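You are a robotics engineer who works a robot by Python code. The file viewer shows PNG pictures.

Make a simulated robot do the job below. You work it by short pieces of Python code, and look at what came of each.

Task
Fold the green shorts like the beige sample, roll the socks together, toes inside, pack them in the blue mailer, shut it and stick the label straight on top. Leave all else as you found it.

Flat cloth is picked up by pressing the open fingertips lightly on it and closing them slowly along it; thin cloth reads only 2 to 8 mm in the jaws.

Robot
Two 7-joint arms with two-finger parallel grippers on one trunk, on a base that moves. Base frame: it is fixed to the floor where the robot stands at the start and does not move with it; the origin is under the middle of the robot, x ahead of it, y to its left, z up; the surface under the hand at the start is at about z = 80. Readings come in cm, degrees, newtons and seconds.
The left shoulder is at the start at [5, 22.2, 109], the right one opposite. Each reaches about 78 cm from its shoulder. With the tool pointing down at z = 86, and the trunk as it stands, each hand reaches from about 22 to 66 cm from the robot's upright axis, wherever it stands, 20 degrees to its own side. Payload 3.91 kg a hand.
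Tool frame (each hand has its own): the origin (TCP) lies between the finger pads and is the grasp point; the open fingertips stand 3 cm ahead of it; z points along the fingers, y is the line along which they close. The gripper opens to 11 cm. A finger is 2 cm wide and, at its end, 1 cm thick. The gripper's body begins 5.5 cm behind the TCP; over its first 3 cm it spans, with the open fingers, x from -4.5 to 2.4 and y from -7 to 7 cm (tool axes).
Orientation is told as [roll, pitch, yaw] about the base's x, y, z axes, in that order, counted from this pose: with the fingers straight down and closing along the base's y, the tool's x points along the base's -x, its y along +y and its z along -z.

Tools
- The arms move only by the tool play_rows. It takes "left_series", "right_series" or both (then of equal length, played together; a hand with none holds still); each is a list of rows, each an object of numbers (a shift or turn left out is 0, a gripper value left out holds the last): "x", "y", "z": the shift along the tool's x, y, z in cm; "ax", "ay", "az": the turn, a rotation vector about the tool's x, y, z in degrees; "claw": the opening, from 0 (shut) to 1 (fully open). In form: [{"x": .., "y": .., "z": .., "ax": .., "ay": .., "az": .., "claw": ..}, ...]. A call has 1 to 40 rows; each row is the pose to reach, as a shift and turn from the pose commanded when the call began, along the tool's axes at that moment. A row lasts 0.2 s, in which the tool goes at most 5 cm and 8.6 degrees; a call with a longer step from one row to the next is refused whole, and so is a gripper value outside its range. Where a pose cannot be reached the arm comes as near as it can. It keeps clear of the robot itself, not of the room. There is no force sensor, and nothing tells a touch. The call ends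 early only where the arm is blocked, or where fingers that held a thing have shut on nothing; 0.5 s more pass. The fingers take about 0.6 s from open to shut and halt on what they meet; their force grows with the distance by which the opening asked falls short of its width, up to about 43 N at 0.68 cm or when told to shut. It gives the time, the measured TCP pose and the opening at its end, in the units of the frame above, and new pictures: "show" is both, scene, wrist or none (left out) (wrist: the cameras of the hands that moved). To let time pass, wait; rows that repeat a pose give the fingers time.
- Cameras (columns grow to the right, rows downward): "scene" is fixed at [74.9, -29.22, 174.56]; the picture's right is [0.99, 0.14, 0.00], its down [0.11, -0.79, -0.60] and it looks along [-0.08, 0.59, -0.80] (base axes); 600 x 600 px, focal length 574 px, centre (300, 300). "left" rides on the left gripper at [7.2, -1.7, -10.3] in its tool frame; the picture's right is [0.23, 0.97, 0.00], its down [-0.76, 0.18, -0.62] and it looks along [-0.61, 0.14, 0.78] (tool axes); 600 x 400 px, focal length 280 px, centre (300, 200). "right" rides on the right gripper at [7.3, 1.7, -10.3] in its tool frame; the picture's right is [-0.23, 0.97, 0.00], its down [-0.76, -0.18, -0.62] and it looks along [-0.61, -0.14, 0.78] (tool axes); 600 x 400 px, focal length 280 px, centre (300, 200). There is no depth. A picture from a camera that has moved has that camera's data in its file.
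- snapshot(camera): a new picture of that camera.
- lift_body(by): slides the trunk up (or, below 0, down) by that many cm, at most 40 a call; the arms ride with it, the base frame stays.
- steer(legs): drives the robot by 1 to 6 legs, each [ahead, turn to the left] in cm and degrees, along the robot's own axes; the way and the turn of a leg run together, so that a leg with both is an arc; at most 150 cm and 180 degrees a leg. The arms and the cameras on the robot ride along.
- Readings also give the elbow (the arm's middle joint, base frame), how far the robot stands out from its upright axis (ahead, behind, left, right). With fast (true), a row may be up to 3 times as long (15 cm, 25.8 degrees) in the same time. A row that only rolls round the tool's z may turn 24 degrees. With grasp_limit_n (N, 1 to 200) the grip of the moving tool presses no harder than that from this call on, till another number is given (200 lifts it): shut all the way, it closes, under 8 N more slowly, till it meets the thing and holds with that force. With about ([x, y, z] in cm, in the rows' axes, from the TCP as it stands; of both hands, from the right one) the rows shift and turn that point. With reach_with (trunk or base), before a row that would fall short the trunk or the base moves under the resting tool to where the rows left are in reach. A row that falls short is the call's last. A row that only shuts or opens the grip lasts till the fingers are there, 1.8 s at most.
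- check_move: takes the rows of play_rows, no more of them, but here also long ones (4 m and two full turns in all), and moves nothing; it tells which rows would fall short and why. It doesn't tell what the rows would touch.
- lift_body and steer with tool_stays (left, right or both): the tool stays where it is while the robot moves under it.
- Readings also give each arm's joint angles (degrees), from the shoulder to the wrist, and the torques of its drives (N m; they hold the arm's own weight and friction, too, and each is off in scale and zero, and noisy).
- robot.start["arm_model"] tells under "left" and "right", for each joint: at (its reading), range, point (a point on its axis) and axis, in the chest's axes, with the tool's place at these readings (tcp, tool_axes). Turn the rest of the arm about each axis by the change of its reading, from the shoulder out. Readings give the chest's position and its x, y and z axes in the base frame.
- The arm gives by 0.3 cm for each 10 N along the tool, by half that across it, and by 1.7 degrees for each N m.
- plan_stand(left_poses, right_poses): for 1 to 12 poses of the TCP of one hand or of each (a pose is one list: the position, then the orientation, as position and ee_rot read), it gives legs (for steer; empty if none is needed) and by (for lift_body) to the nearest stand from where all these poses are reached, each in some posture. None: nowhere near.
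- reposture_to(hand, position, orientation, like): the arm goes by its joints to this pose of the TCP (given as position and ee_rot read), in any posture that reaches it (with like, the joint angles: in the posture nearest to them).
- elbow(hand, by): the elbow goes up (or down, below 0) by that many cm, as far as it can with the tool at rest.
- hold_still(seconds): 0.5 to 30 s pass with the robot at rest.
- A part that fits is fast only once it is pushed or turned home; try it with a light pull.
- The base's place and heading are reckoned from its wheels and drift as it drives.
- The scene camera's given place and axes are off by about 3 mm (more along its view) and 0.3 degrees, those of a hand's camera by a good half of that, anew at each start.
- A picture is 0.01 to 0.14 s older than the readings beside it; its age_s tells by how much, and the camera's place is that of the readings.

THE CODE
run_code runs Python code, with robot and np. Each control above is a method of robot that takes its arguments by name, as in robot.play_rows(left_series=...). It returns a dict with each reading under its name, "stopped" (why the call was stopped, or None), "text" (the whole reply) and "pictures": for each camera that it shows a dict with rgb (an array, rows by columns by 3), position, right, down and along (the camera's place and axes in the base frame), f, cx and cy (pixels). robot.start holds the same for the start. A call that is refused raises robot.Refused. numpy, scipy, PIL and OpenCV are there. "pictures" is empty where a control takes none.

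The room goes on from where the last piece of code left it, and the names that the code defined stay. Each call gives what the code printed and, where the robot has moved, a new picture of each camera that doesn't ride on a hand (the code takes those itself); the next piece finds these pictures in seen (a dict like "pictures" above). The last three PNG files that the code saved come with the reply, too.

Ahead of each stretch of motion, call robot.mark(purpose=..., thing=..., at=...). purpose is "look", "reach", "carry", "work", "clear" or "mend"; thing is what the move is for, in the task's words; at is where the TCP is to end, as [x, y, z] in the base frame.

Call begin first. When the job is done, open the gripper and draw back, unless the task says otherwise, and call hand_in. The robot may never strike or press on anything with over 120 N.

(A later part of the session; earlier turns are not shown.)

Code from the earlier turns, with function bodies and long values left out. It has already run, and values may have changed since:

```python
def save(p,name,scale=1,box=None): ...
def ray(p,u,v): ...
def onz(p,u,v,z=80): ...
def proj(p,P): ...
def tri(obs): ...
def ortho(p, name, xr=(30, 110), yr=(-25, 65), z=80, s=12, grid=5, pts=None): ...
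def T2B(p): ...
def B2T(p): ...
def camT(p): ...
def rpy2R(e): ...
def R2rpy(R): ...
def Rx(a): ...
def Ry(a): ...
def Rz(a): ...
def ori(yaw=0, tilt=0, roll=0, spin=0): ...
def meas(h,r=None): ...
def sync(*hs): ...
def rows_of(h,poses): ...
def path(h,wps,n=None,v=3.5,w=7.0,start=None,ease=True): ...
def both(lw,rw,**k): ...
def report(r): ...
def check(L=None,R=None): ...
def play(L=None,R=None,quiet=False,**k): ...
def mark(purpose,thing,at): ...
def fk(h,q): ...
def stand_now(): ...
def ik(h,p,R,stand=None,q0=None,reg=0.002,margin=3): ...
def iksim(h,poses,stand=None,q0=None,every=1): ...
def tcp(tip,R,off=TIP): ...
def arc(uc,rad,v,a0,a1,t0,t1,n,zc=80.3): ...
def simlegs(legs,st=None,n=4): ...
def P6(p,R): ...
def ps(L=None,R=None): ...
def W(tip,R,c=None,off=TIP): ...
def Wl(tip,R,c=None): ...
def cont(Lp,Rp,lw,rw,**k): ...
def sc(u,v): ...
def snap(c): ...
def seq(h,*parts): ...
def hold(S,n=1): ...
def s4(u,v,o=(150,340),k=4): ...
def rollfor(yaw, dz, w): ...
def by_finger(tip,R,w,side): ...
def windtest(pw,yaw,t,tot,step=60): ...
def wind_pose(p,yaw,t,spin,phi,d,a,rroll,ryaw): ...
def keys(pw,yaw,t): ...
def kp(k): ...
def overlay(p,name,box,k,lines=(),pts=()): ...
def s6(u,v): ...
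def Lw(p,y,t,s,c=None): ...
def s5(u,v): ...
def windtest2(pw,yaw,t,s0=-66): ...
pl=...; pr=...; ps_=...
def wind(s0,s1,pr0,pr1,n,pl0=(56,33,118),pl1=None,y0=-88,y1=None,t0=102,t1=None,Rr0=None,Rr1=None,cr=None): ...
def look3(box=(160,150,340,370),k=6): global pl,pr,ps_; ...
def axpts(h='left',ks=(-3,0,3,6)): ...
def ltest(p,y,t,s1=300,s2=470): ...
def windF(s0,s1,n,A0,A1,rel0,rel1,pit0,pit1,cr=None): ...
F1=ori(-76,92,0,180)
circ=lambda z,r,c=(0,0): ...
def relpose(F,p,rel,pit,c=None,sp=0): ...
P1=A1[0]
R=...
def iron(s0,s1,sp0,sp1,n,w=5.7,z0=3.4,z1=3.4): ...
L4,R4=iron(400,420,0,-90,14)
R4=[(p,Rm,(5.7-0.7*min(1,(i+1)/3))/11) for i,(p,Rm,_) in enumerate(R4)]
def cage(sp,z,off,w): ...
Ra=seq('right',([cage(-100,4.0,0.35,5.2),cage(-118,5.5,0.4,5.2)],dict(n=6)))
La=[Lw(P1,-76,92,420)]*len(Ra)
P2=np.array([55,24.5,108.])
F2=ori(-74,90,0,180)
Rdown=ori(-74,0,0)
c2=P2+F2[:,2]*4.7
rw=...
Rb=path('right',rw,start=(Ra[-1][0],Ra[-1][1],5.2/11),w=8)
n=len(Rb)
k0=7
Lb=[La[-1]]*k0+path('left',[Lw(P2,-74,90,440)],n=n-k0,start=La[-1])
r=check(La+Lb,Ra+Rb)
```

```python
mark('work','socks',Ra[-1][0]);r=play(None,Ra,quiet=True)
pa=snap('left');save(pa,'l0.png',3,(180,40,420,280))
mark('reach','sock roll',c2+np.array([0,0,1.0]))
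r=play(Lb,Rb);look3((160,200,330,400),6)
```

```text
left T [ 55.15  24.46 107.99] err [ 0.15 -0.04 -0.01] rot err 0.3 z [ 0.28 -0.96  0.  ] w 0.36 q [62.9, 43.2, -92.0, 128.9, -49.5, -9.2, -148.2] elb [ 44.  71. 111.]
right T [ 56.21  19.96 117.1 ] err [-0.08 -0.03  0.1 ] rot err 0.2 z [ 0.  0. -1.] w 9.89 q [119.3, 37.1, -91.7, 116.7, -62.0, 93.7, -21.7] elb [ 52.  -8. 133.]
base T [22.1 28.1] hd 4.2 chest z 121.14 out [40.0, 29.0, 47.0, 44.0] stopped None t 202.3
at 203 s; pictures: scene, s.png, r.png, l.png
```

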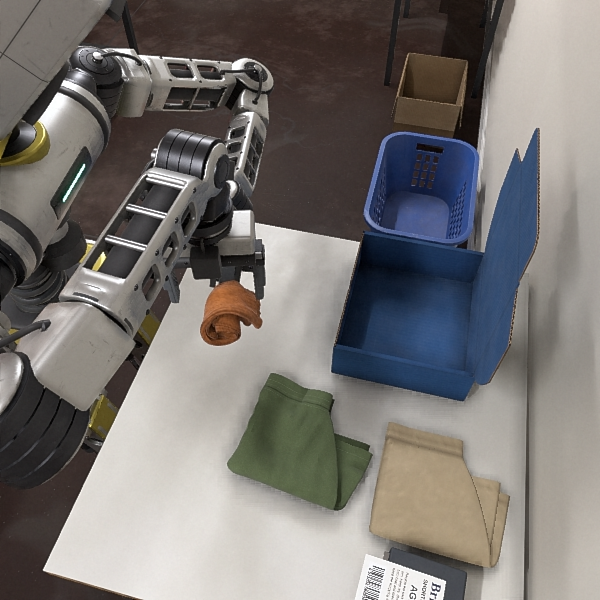

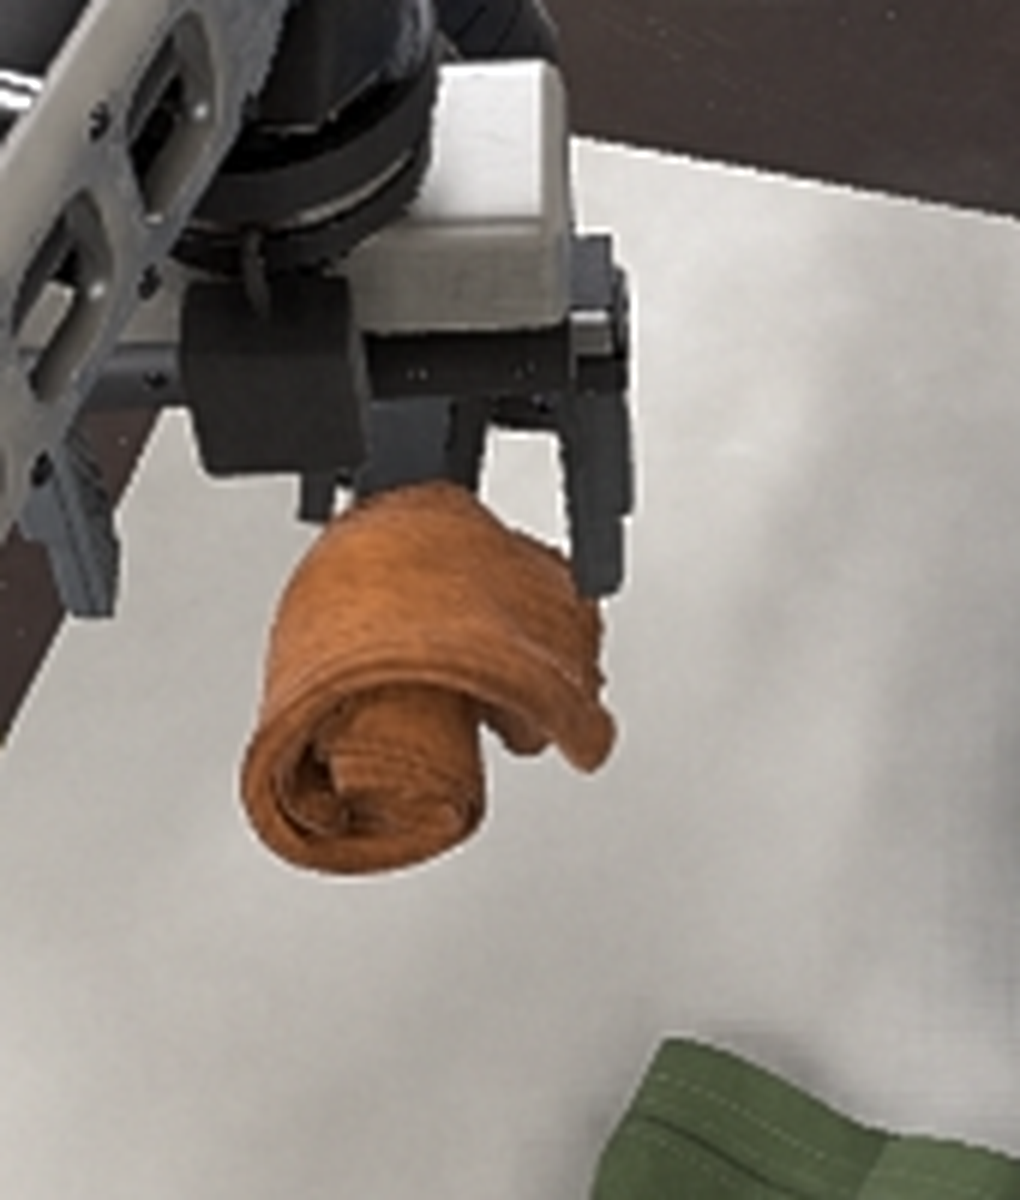

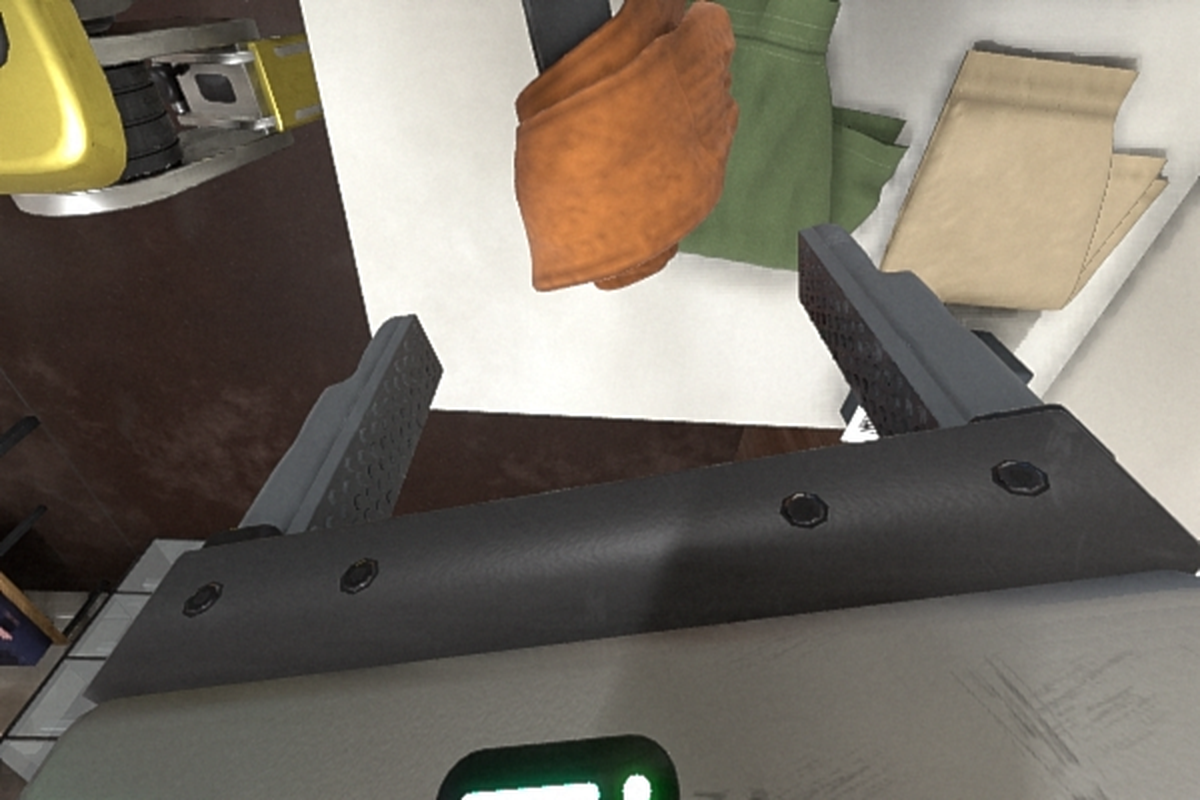

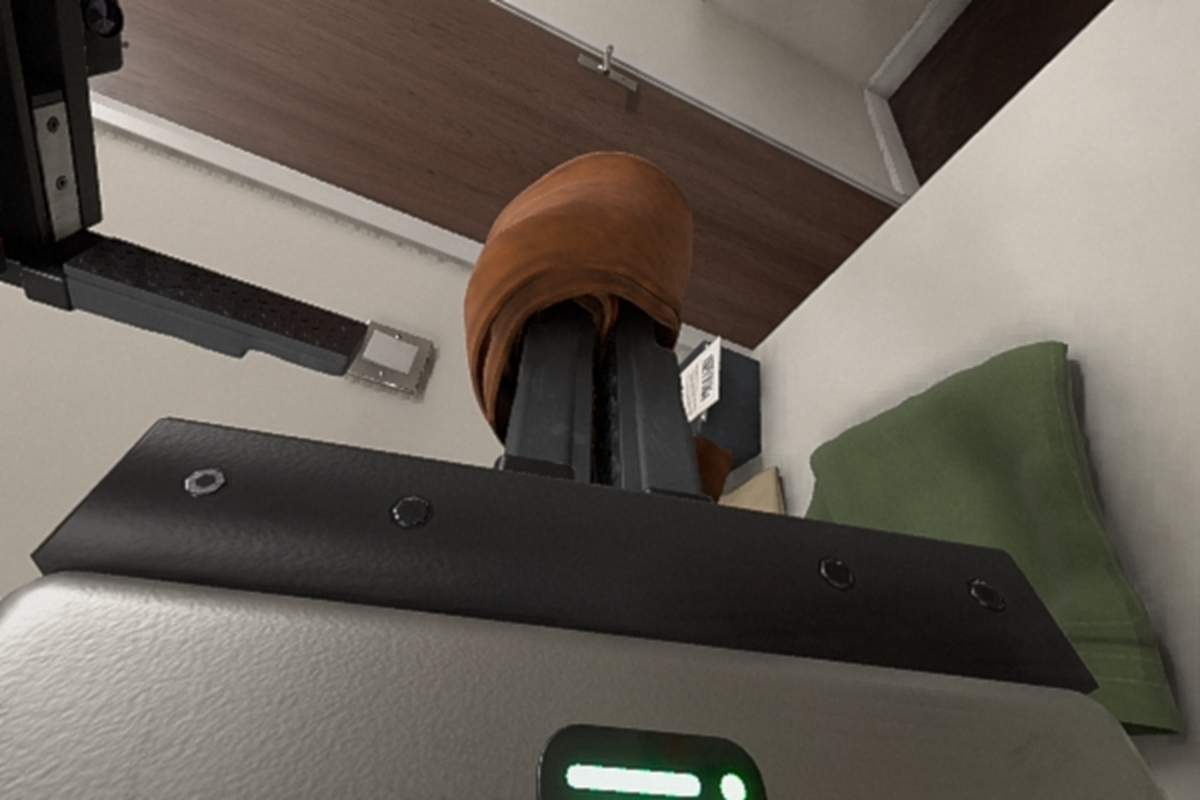

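```python
pL,RL=meas('left')
circ=lambda z,r,c=(0,0):[pL+F2@np.array([c[0]+r*np.cos(a),c[1]+r*np.sin(a),z]) for a in np.linspace(0,2*np.pi,40)]
overlay(ps_,'s.png',(180,260,290,360),9,lines=[circ(6.5,2.5),circ(3.6,2.5)],pts=axpts())
g=[[pL+F2@np.array([0,y,z]) for y in (-4,4)] for z in (-3,0,3,3.6,5.6,7)]
overlay(pr,'r.png',(200,0,440,200),5,lines=g+[[pL+F2@np.array([0,0,z]) for z in (-3,7)]])
```

```text
at 203 s; pictures: s.png, r.png
```

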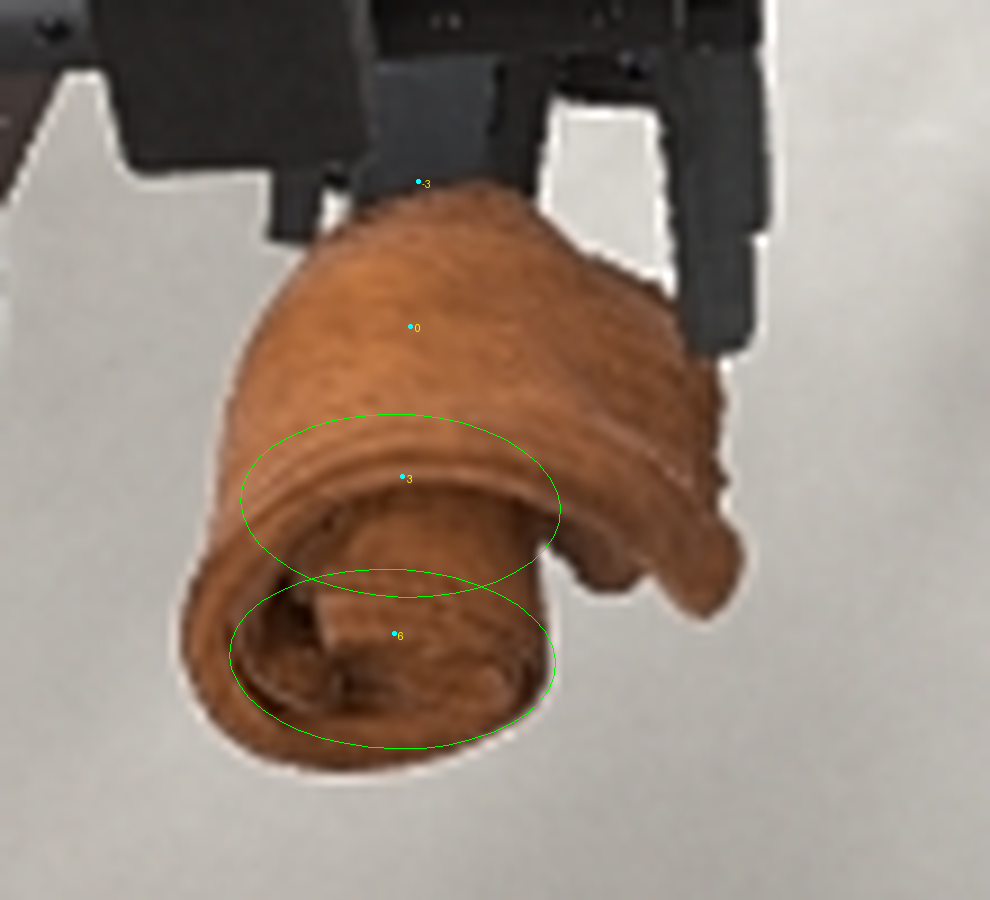

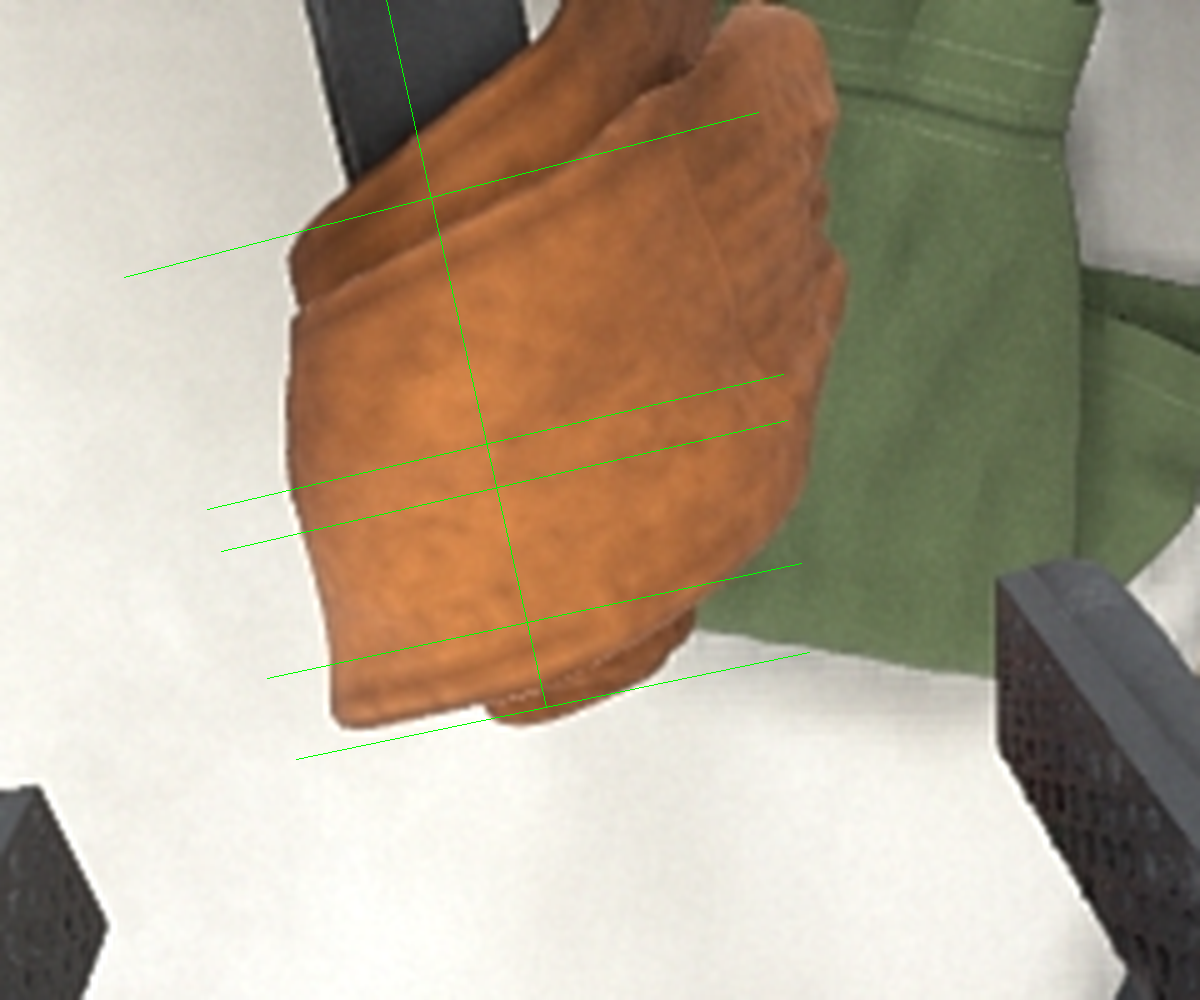

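```python
g0=P2+F2@np.array([0.5,0.1,4.65])
R=seq('right',([(g0,Rdown,0.9)],dict(n=6)),([(g0,Rdown,0.19)],dict(n=8)))
L=path('left',[Lw(P2,-74,90,410)],n=6)
r=check(L+[L[-1]]*8,R)
if 'every row' in r['text']:
    mark('reach','sock roll',g0)
    r=play(L,R);look3((160,220,330,400),6)
```

```text
every row is in reach
left T [ 54.99  24.59 107.94] err [-0.01  0.09 -0.06] rot err 0.3 z [ 0.27 -0.96  0.  ] w 0.36 q [58.8, 43.5, -87.7, 129.1, -36.6, -6.9, -132.7] elb [ 44.  71. 109.]
right T [ 56.27  19.85 108.53] err [ 0.09 -0.15  0.03] rot err 0.7 z [ 0.01 -0.   -1.  ] w 2.1 q [111.3, 37.9, -99.1, 123.6, -74.3, 84.6, -17.8] elb [ 53.  -9. 130.]
base T [22.1 28.1] hd 4.2 chest z 121.12 out [39.0, 29.0, 47.0, 45.0] stopped None t 206.8
at 208 s; pictures: scene, s.png, r.png, l.png
```

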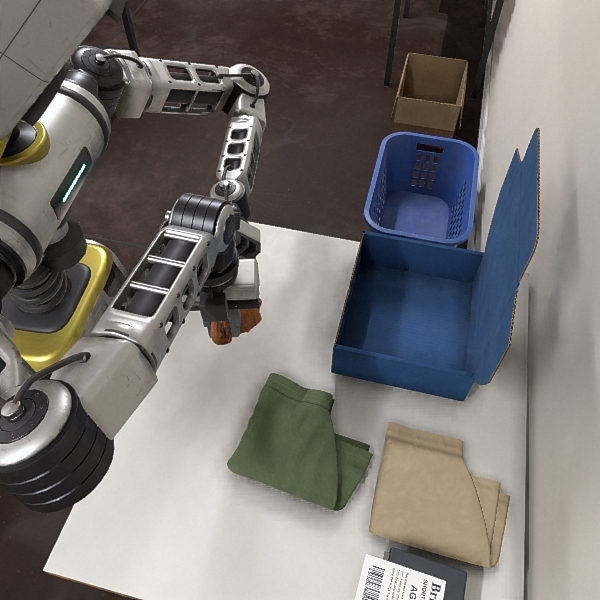

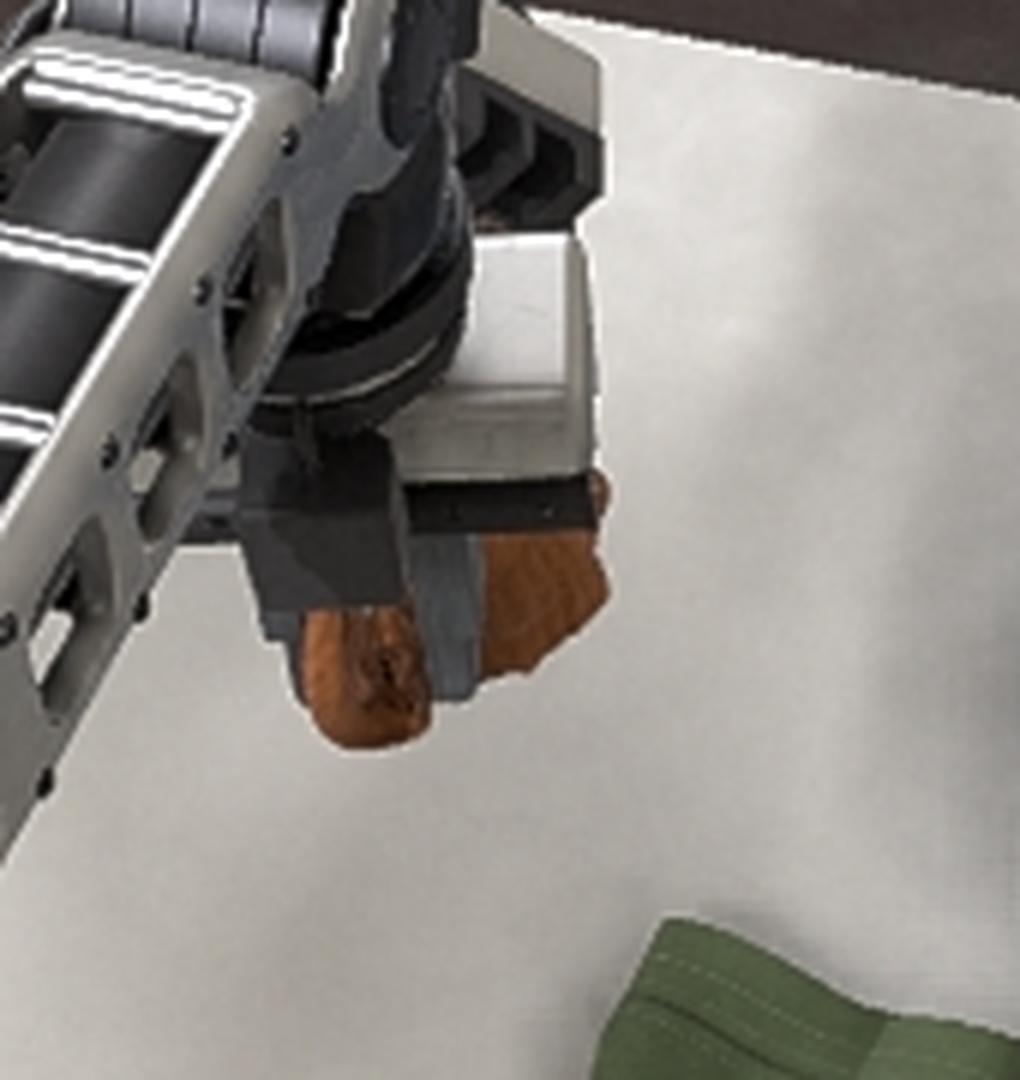

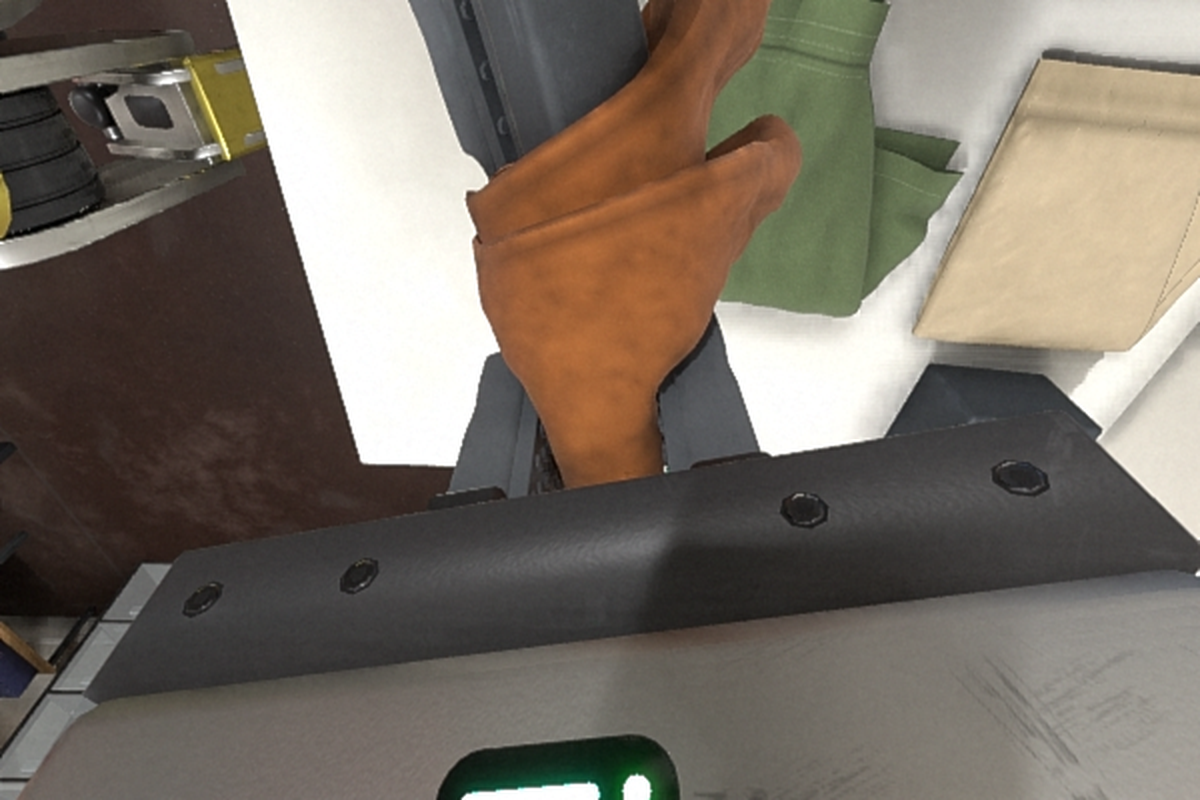

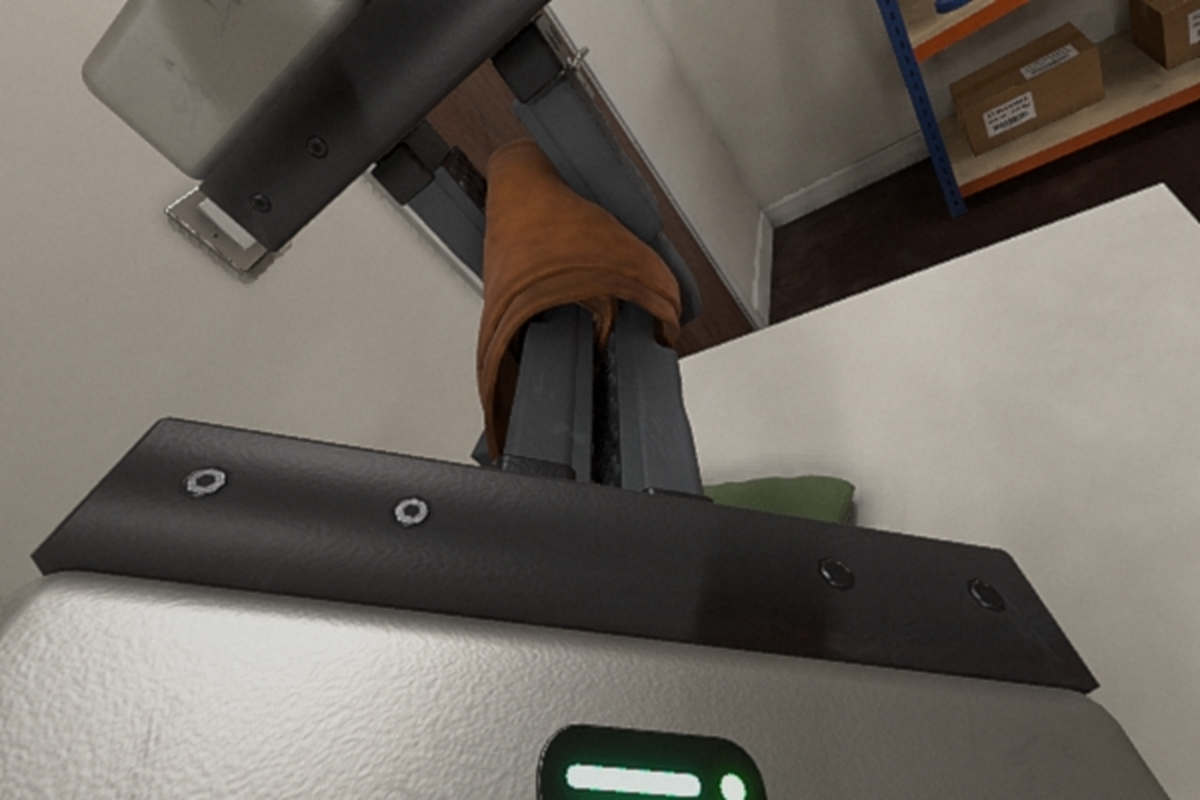

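```python
a2=F2[:,2]
mark('clear','sock roll',P2-a2*10)
L=[Lw(P2-a2*d,-74,90,410,c) for d,c in [(0,0.11),(0.1,0.12),(0.3,0.13),(0.6,0.14),(1.0,0.16),(1.5,0.18),(2.1,0.19)]]
R=[(g0,Rdown,c) for c in [0.16,0.12,0.08,0.04,0.0,0.0,0.0]]
r=play(L,R);look3((160,220,330,400),6)
```

```text
left T [ 54.56  26.49 107.97] err [ 0.14 -0.03 -0.03] rot err 0.3 z [ 0.28 -0.96  0.  ] w 2.12 q [55.7, 47.8, -84.7, 131.1, -38.0, -4.1, -132.2] elb [ 42.  73. 109.]
right T [ 56.1   19.99 108.53] err [-0.09 -0.01  0.03] rot err 0.2 z [ 0. -0. -1.] w 0.99 q [111.1, 37.7, -98.9, 123.4, -73.8, 84.6, -18.2] elb [ 53.  -9. 130.]
base T [22.1 28.1] hd 4.2 chest z 121.12 out [39.0, 29.0, 49.0, 45.0] stopped None t 211.0
at 212 s; pictures: scene, s.png, r.png, l.png
```

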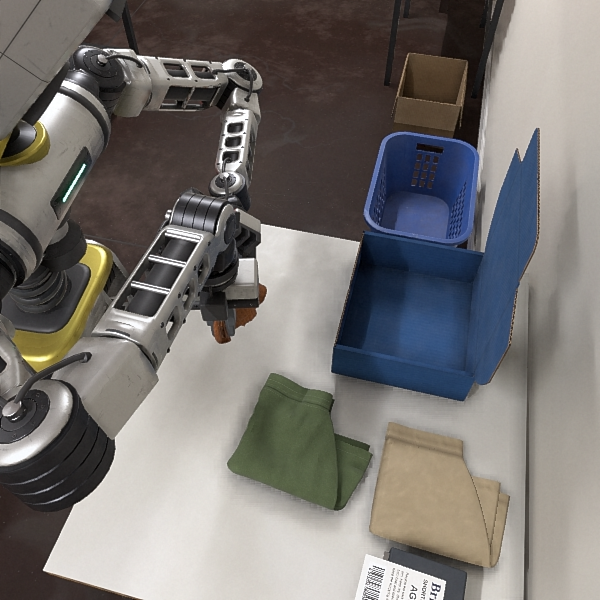

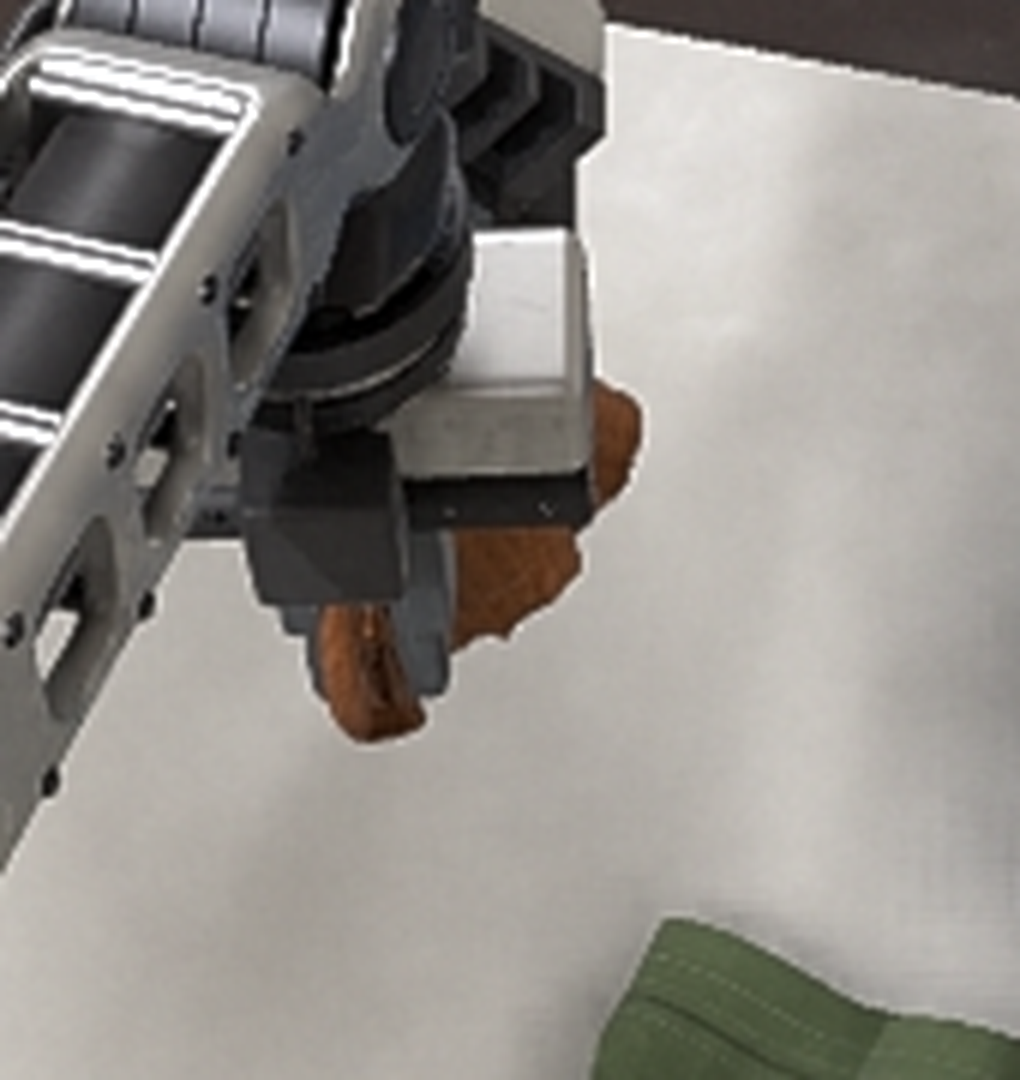

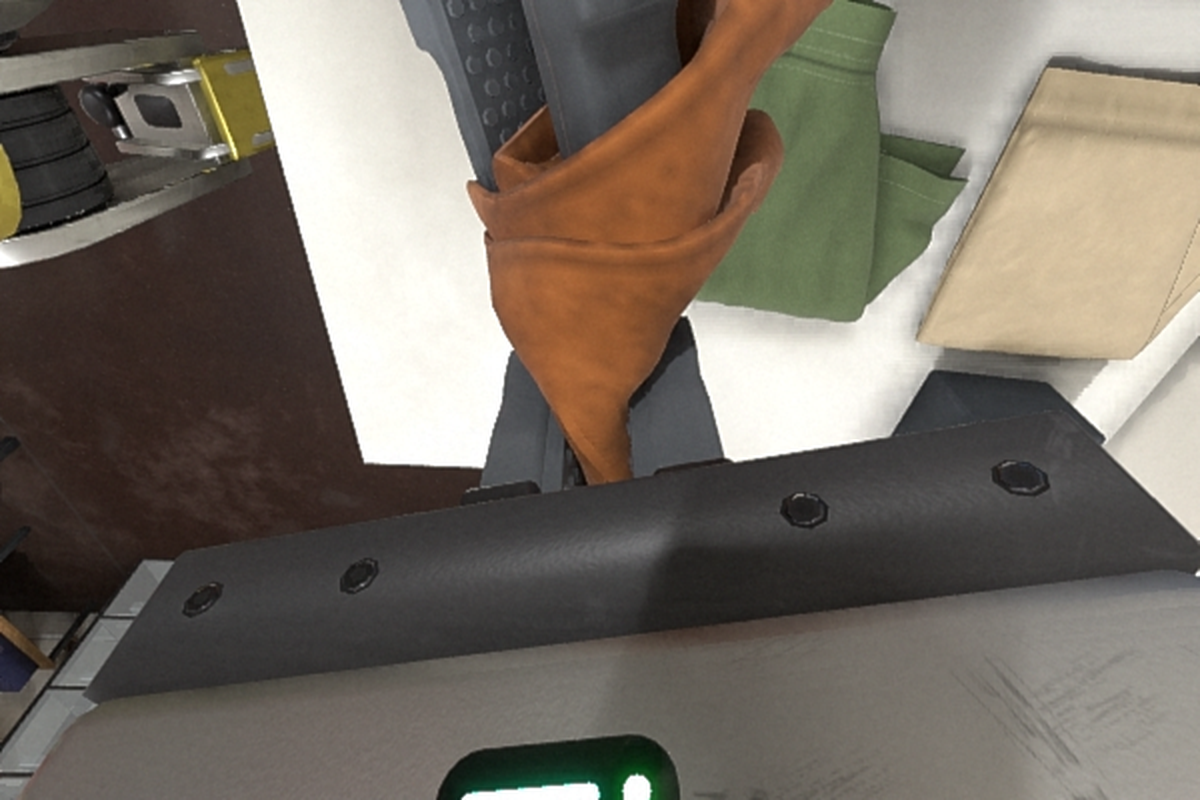

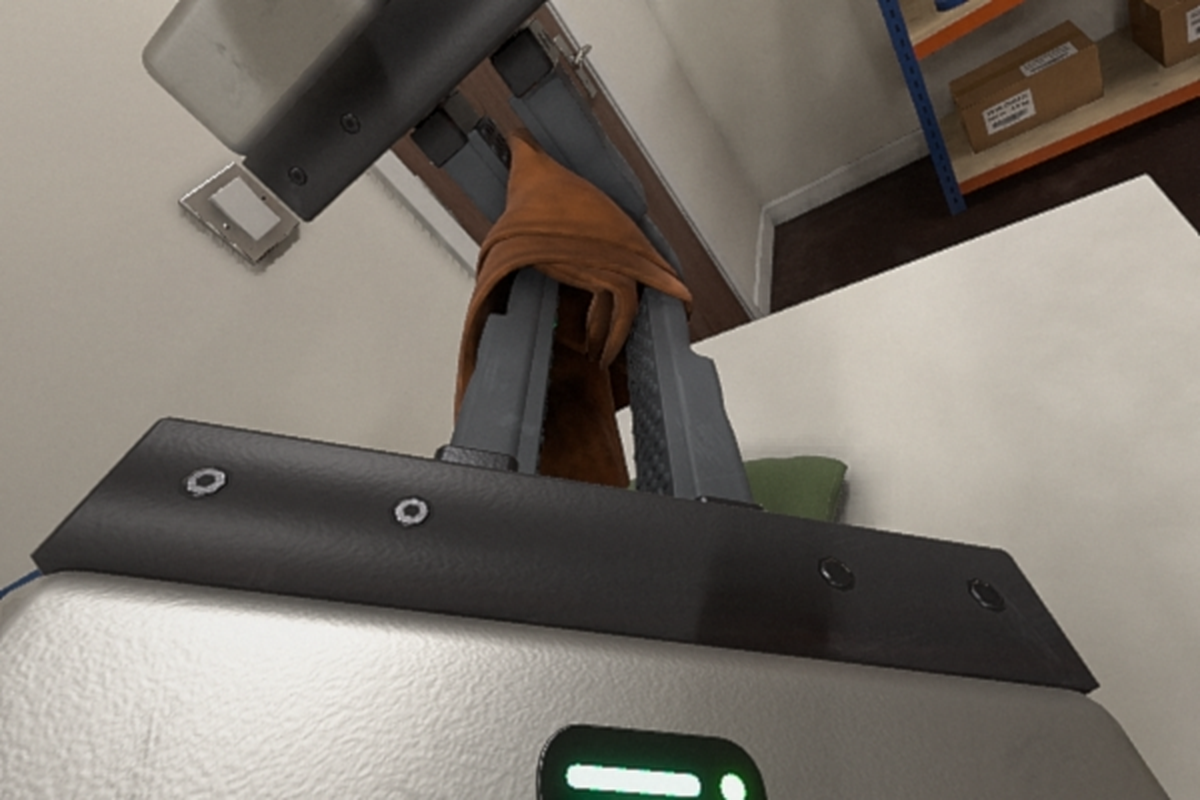

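```python
L=[Lw(P2+F2@np.array([x,y,-d]),-74,90,410,c) for d,x,y,c in [(2.7,0,0,0.18),(3.3,-0.1,0.05,0.16),(3.9,-0.5,0.3,0.14),(4.5,-1.2,0.8,0.14),(5.5,-1.8,1.3,0.14),(7,-2.1,1.6,0.14),(9,-2.2,1.7,0.14),(10,-2.2,1.7,0.14)]]
r=play(L,None);look3((160,220,330,400),6)
```

```text
left T [ 50.64  33.64 105.8 ] err [ 0.03 -0.01 -0.  ] rot err 0.4 z [ 0.28 -0.96 -0.  ] w 1.62 q [22.2, 62.0, -56.5, 137.0, -39.2, 12.3, -140.4] elb [ 30.  76. 107.]
right T [ 56.13  19.98 108.56] err [-0.06 -0.03  0.06] rot err 0.1 z [ 0.  0. -1.] w 0.99 q [111.1, 37.8, -98.9, 123.4, -73.8, 84.6, -18.3] elb [ 53.  -9. 130.]
base T [22.1 28.1] hd 4.2 chest z 121.12 out [39.0, 29.0, 54.0, 45.0] stopped None t 213.7
at 214 s; pictures: scene, s.png, r.png, l.png
```

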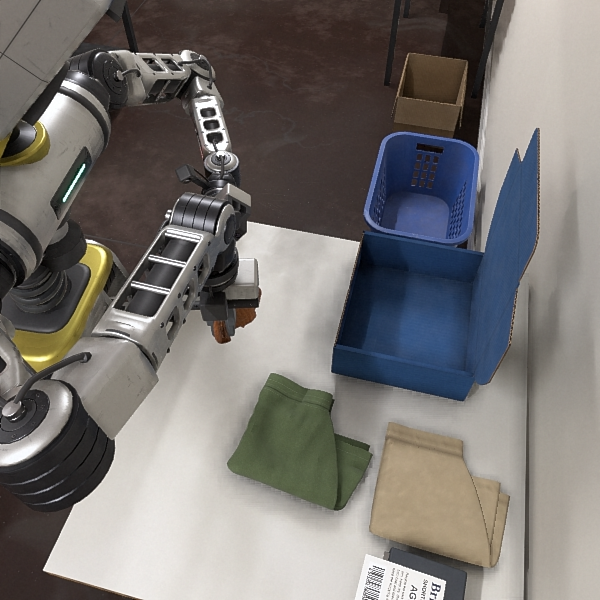

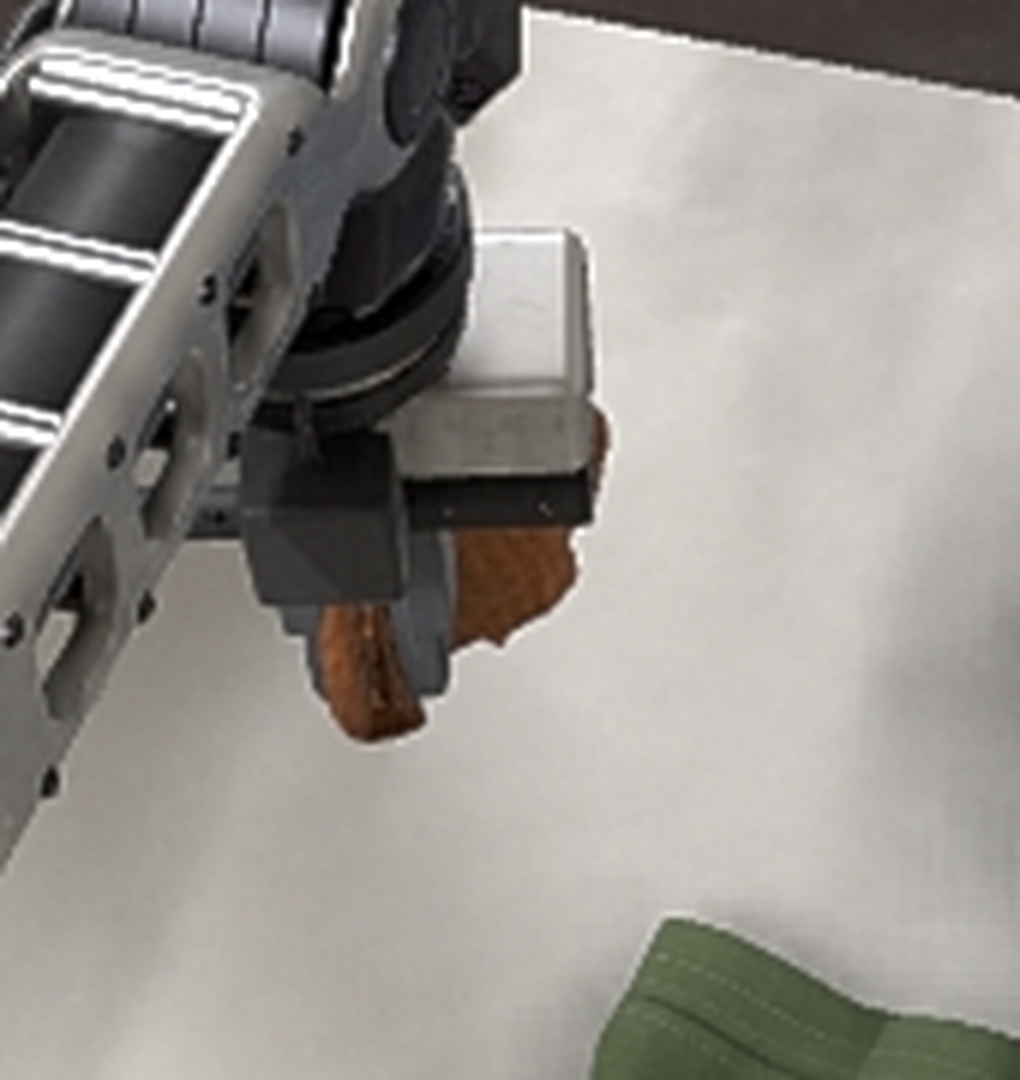

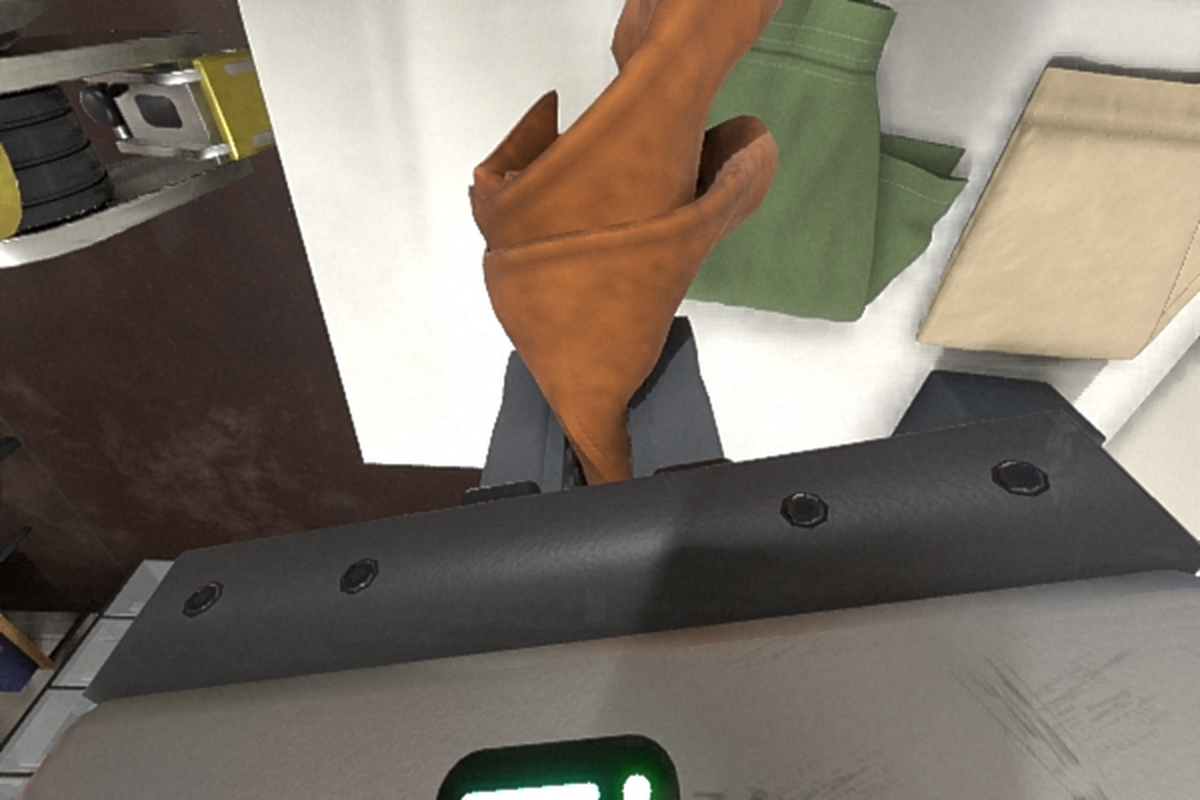

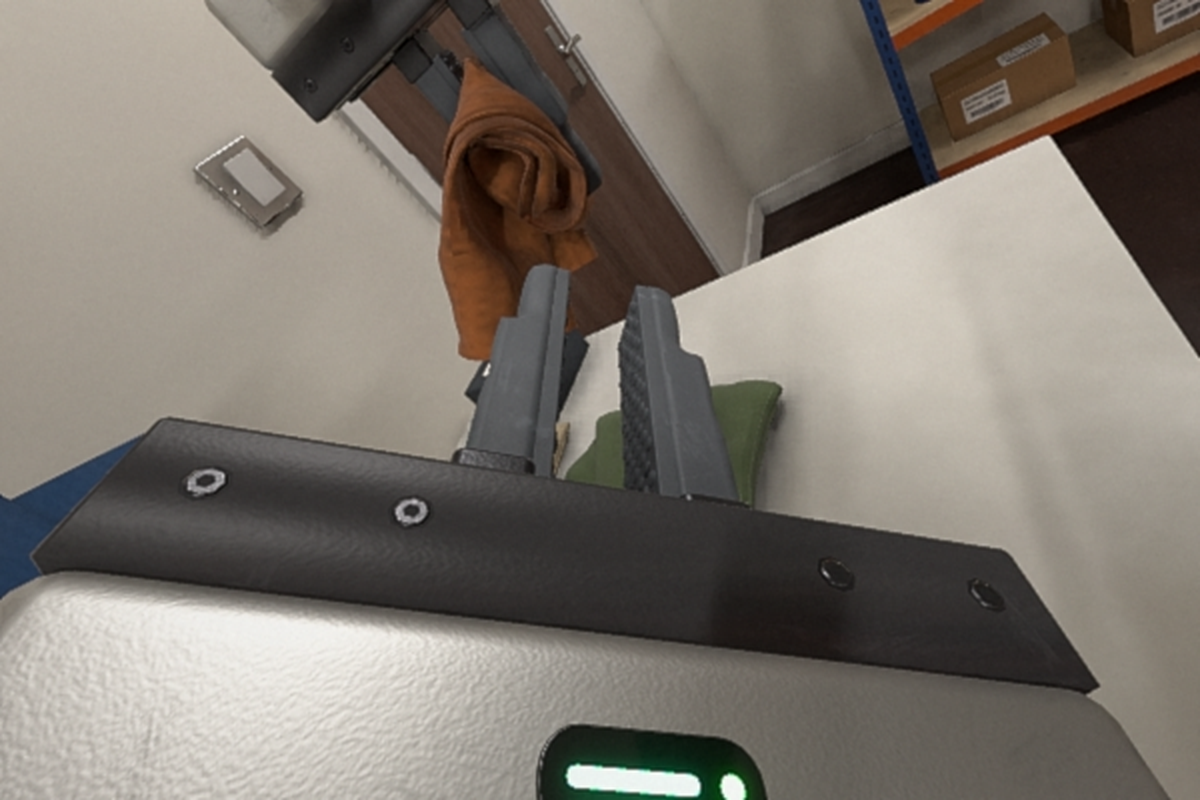

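```python
save(pl,'l.png',6,(190,10,340,200))
save(pr,'r.png',4,(200,0,440,260))
def axf(X): return np.round(F2.T@(X-P2),1)
for nm,a in [('outer instep corner',[(pr,382,62),(ps_,256,315)]),('outer heel',[(pl,297,128),(ps_,243.5,327)]),('inner tip',[(pl,231,177),(ps_,261,291)]),('toe corner',[(pr,278,46),(pl,263,108)])]:
    X,e=tri(a);print(nm,np.round(X,1),e,axf(X))
```

```text
outer instep corner [ 59.6  24.5 104.7] [0.11, 0.11] [-3.3 -4.5  1.2]
outer heel [ 57.1  22.2 103.5] [1.06, 1.06] [-4.5 -1.4  2.8]
inner tip [ 59.2  28.6 105.3] [0.0, 0.0] [-2.7 -5.1 -2.8]
toe corner [ 55.   25.5 107.4] [0.01, 0.01] [-0.6 -0.3 -0.9]
at 214 s; pictures: l.png, r.png
```

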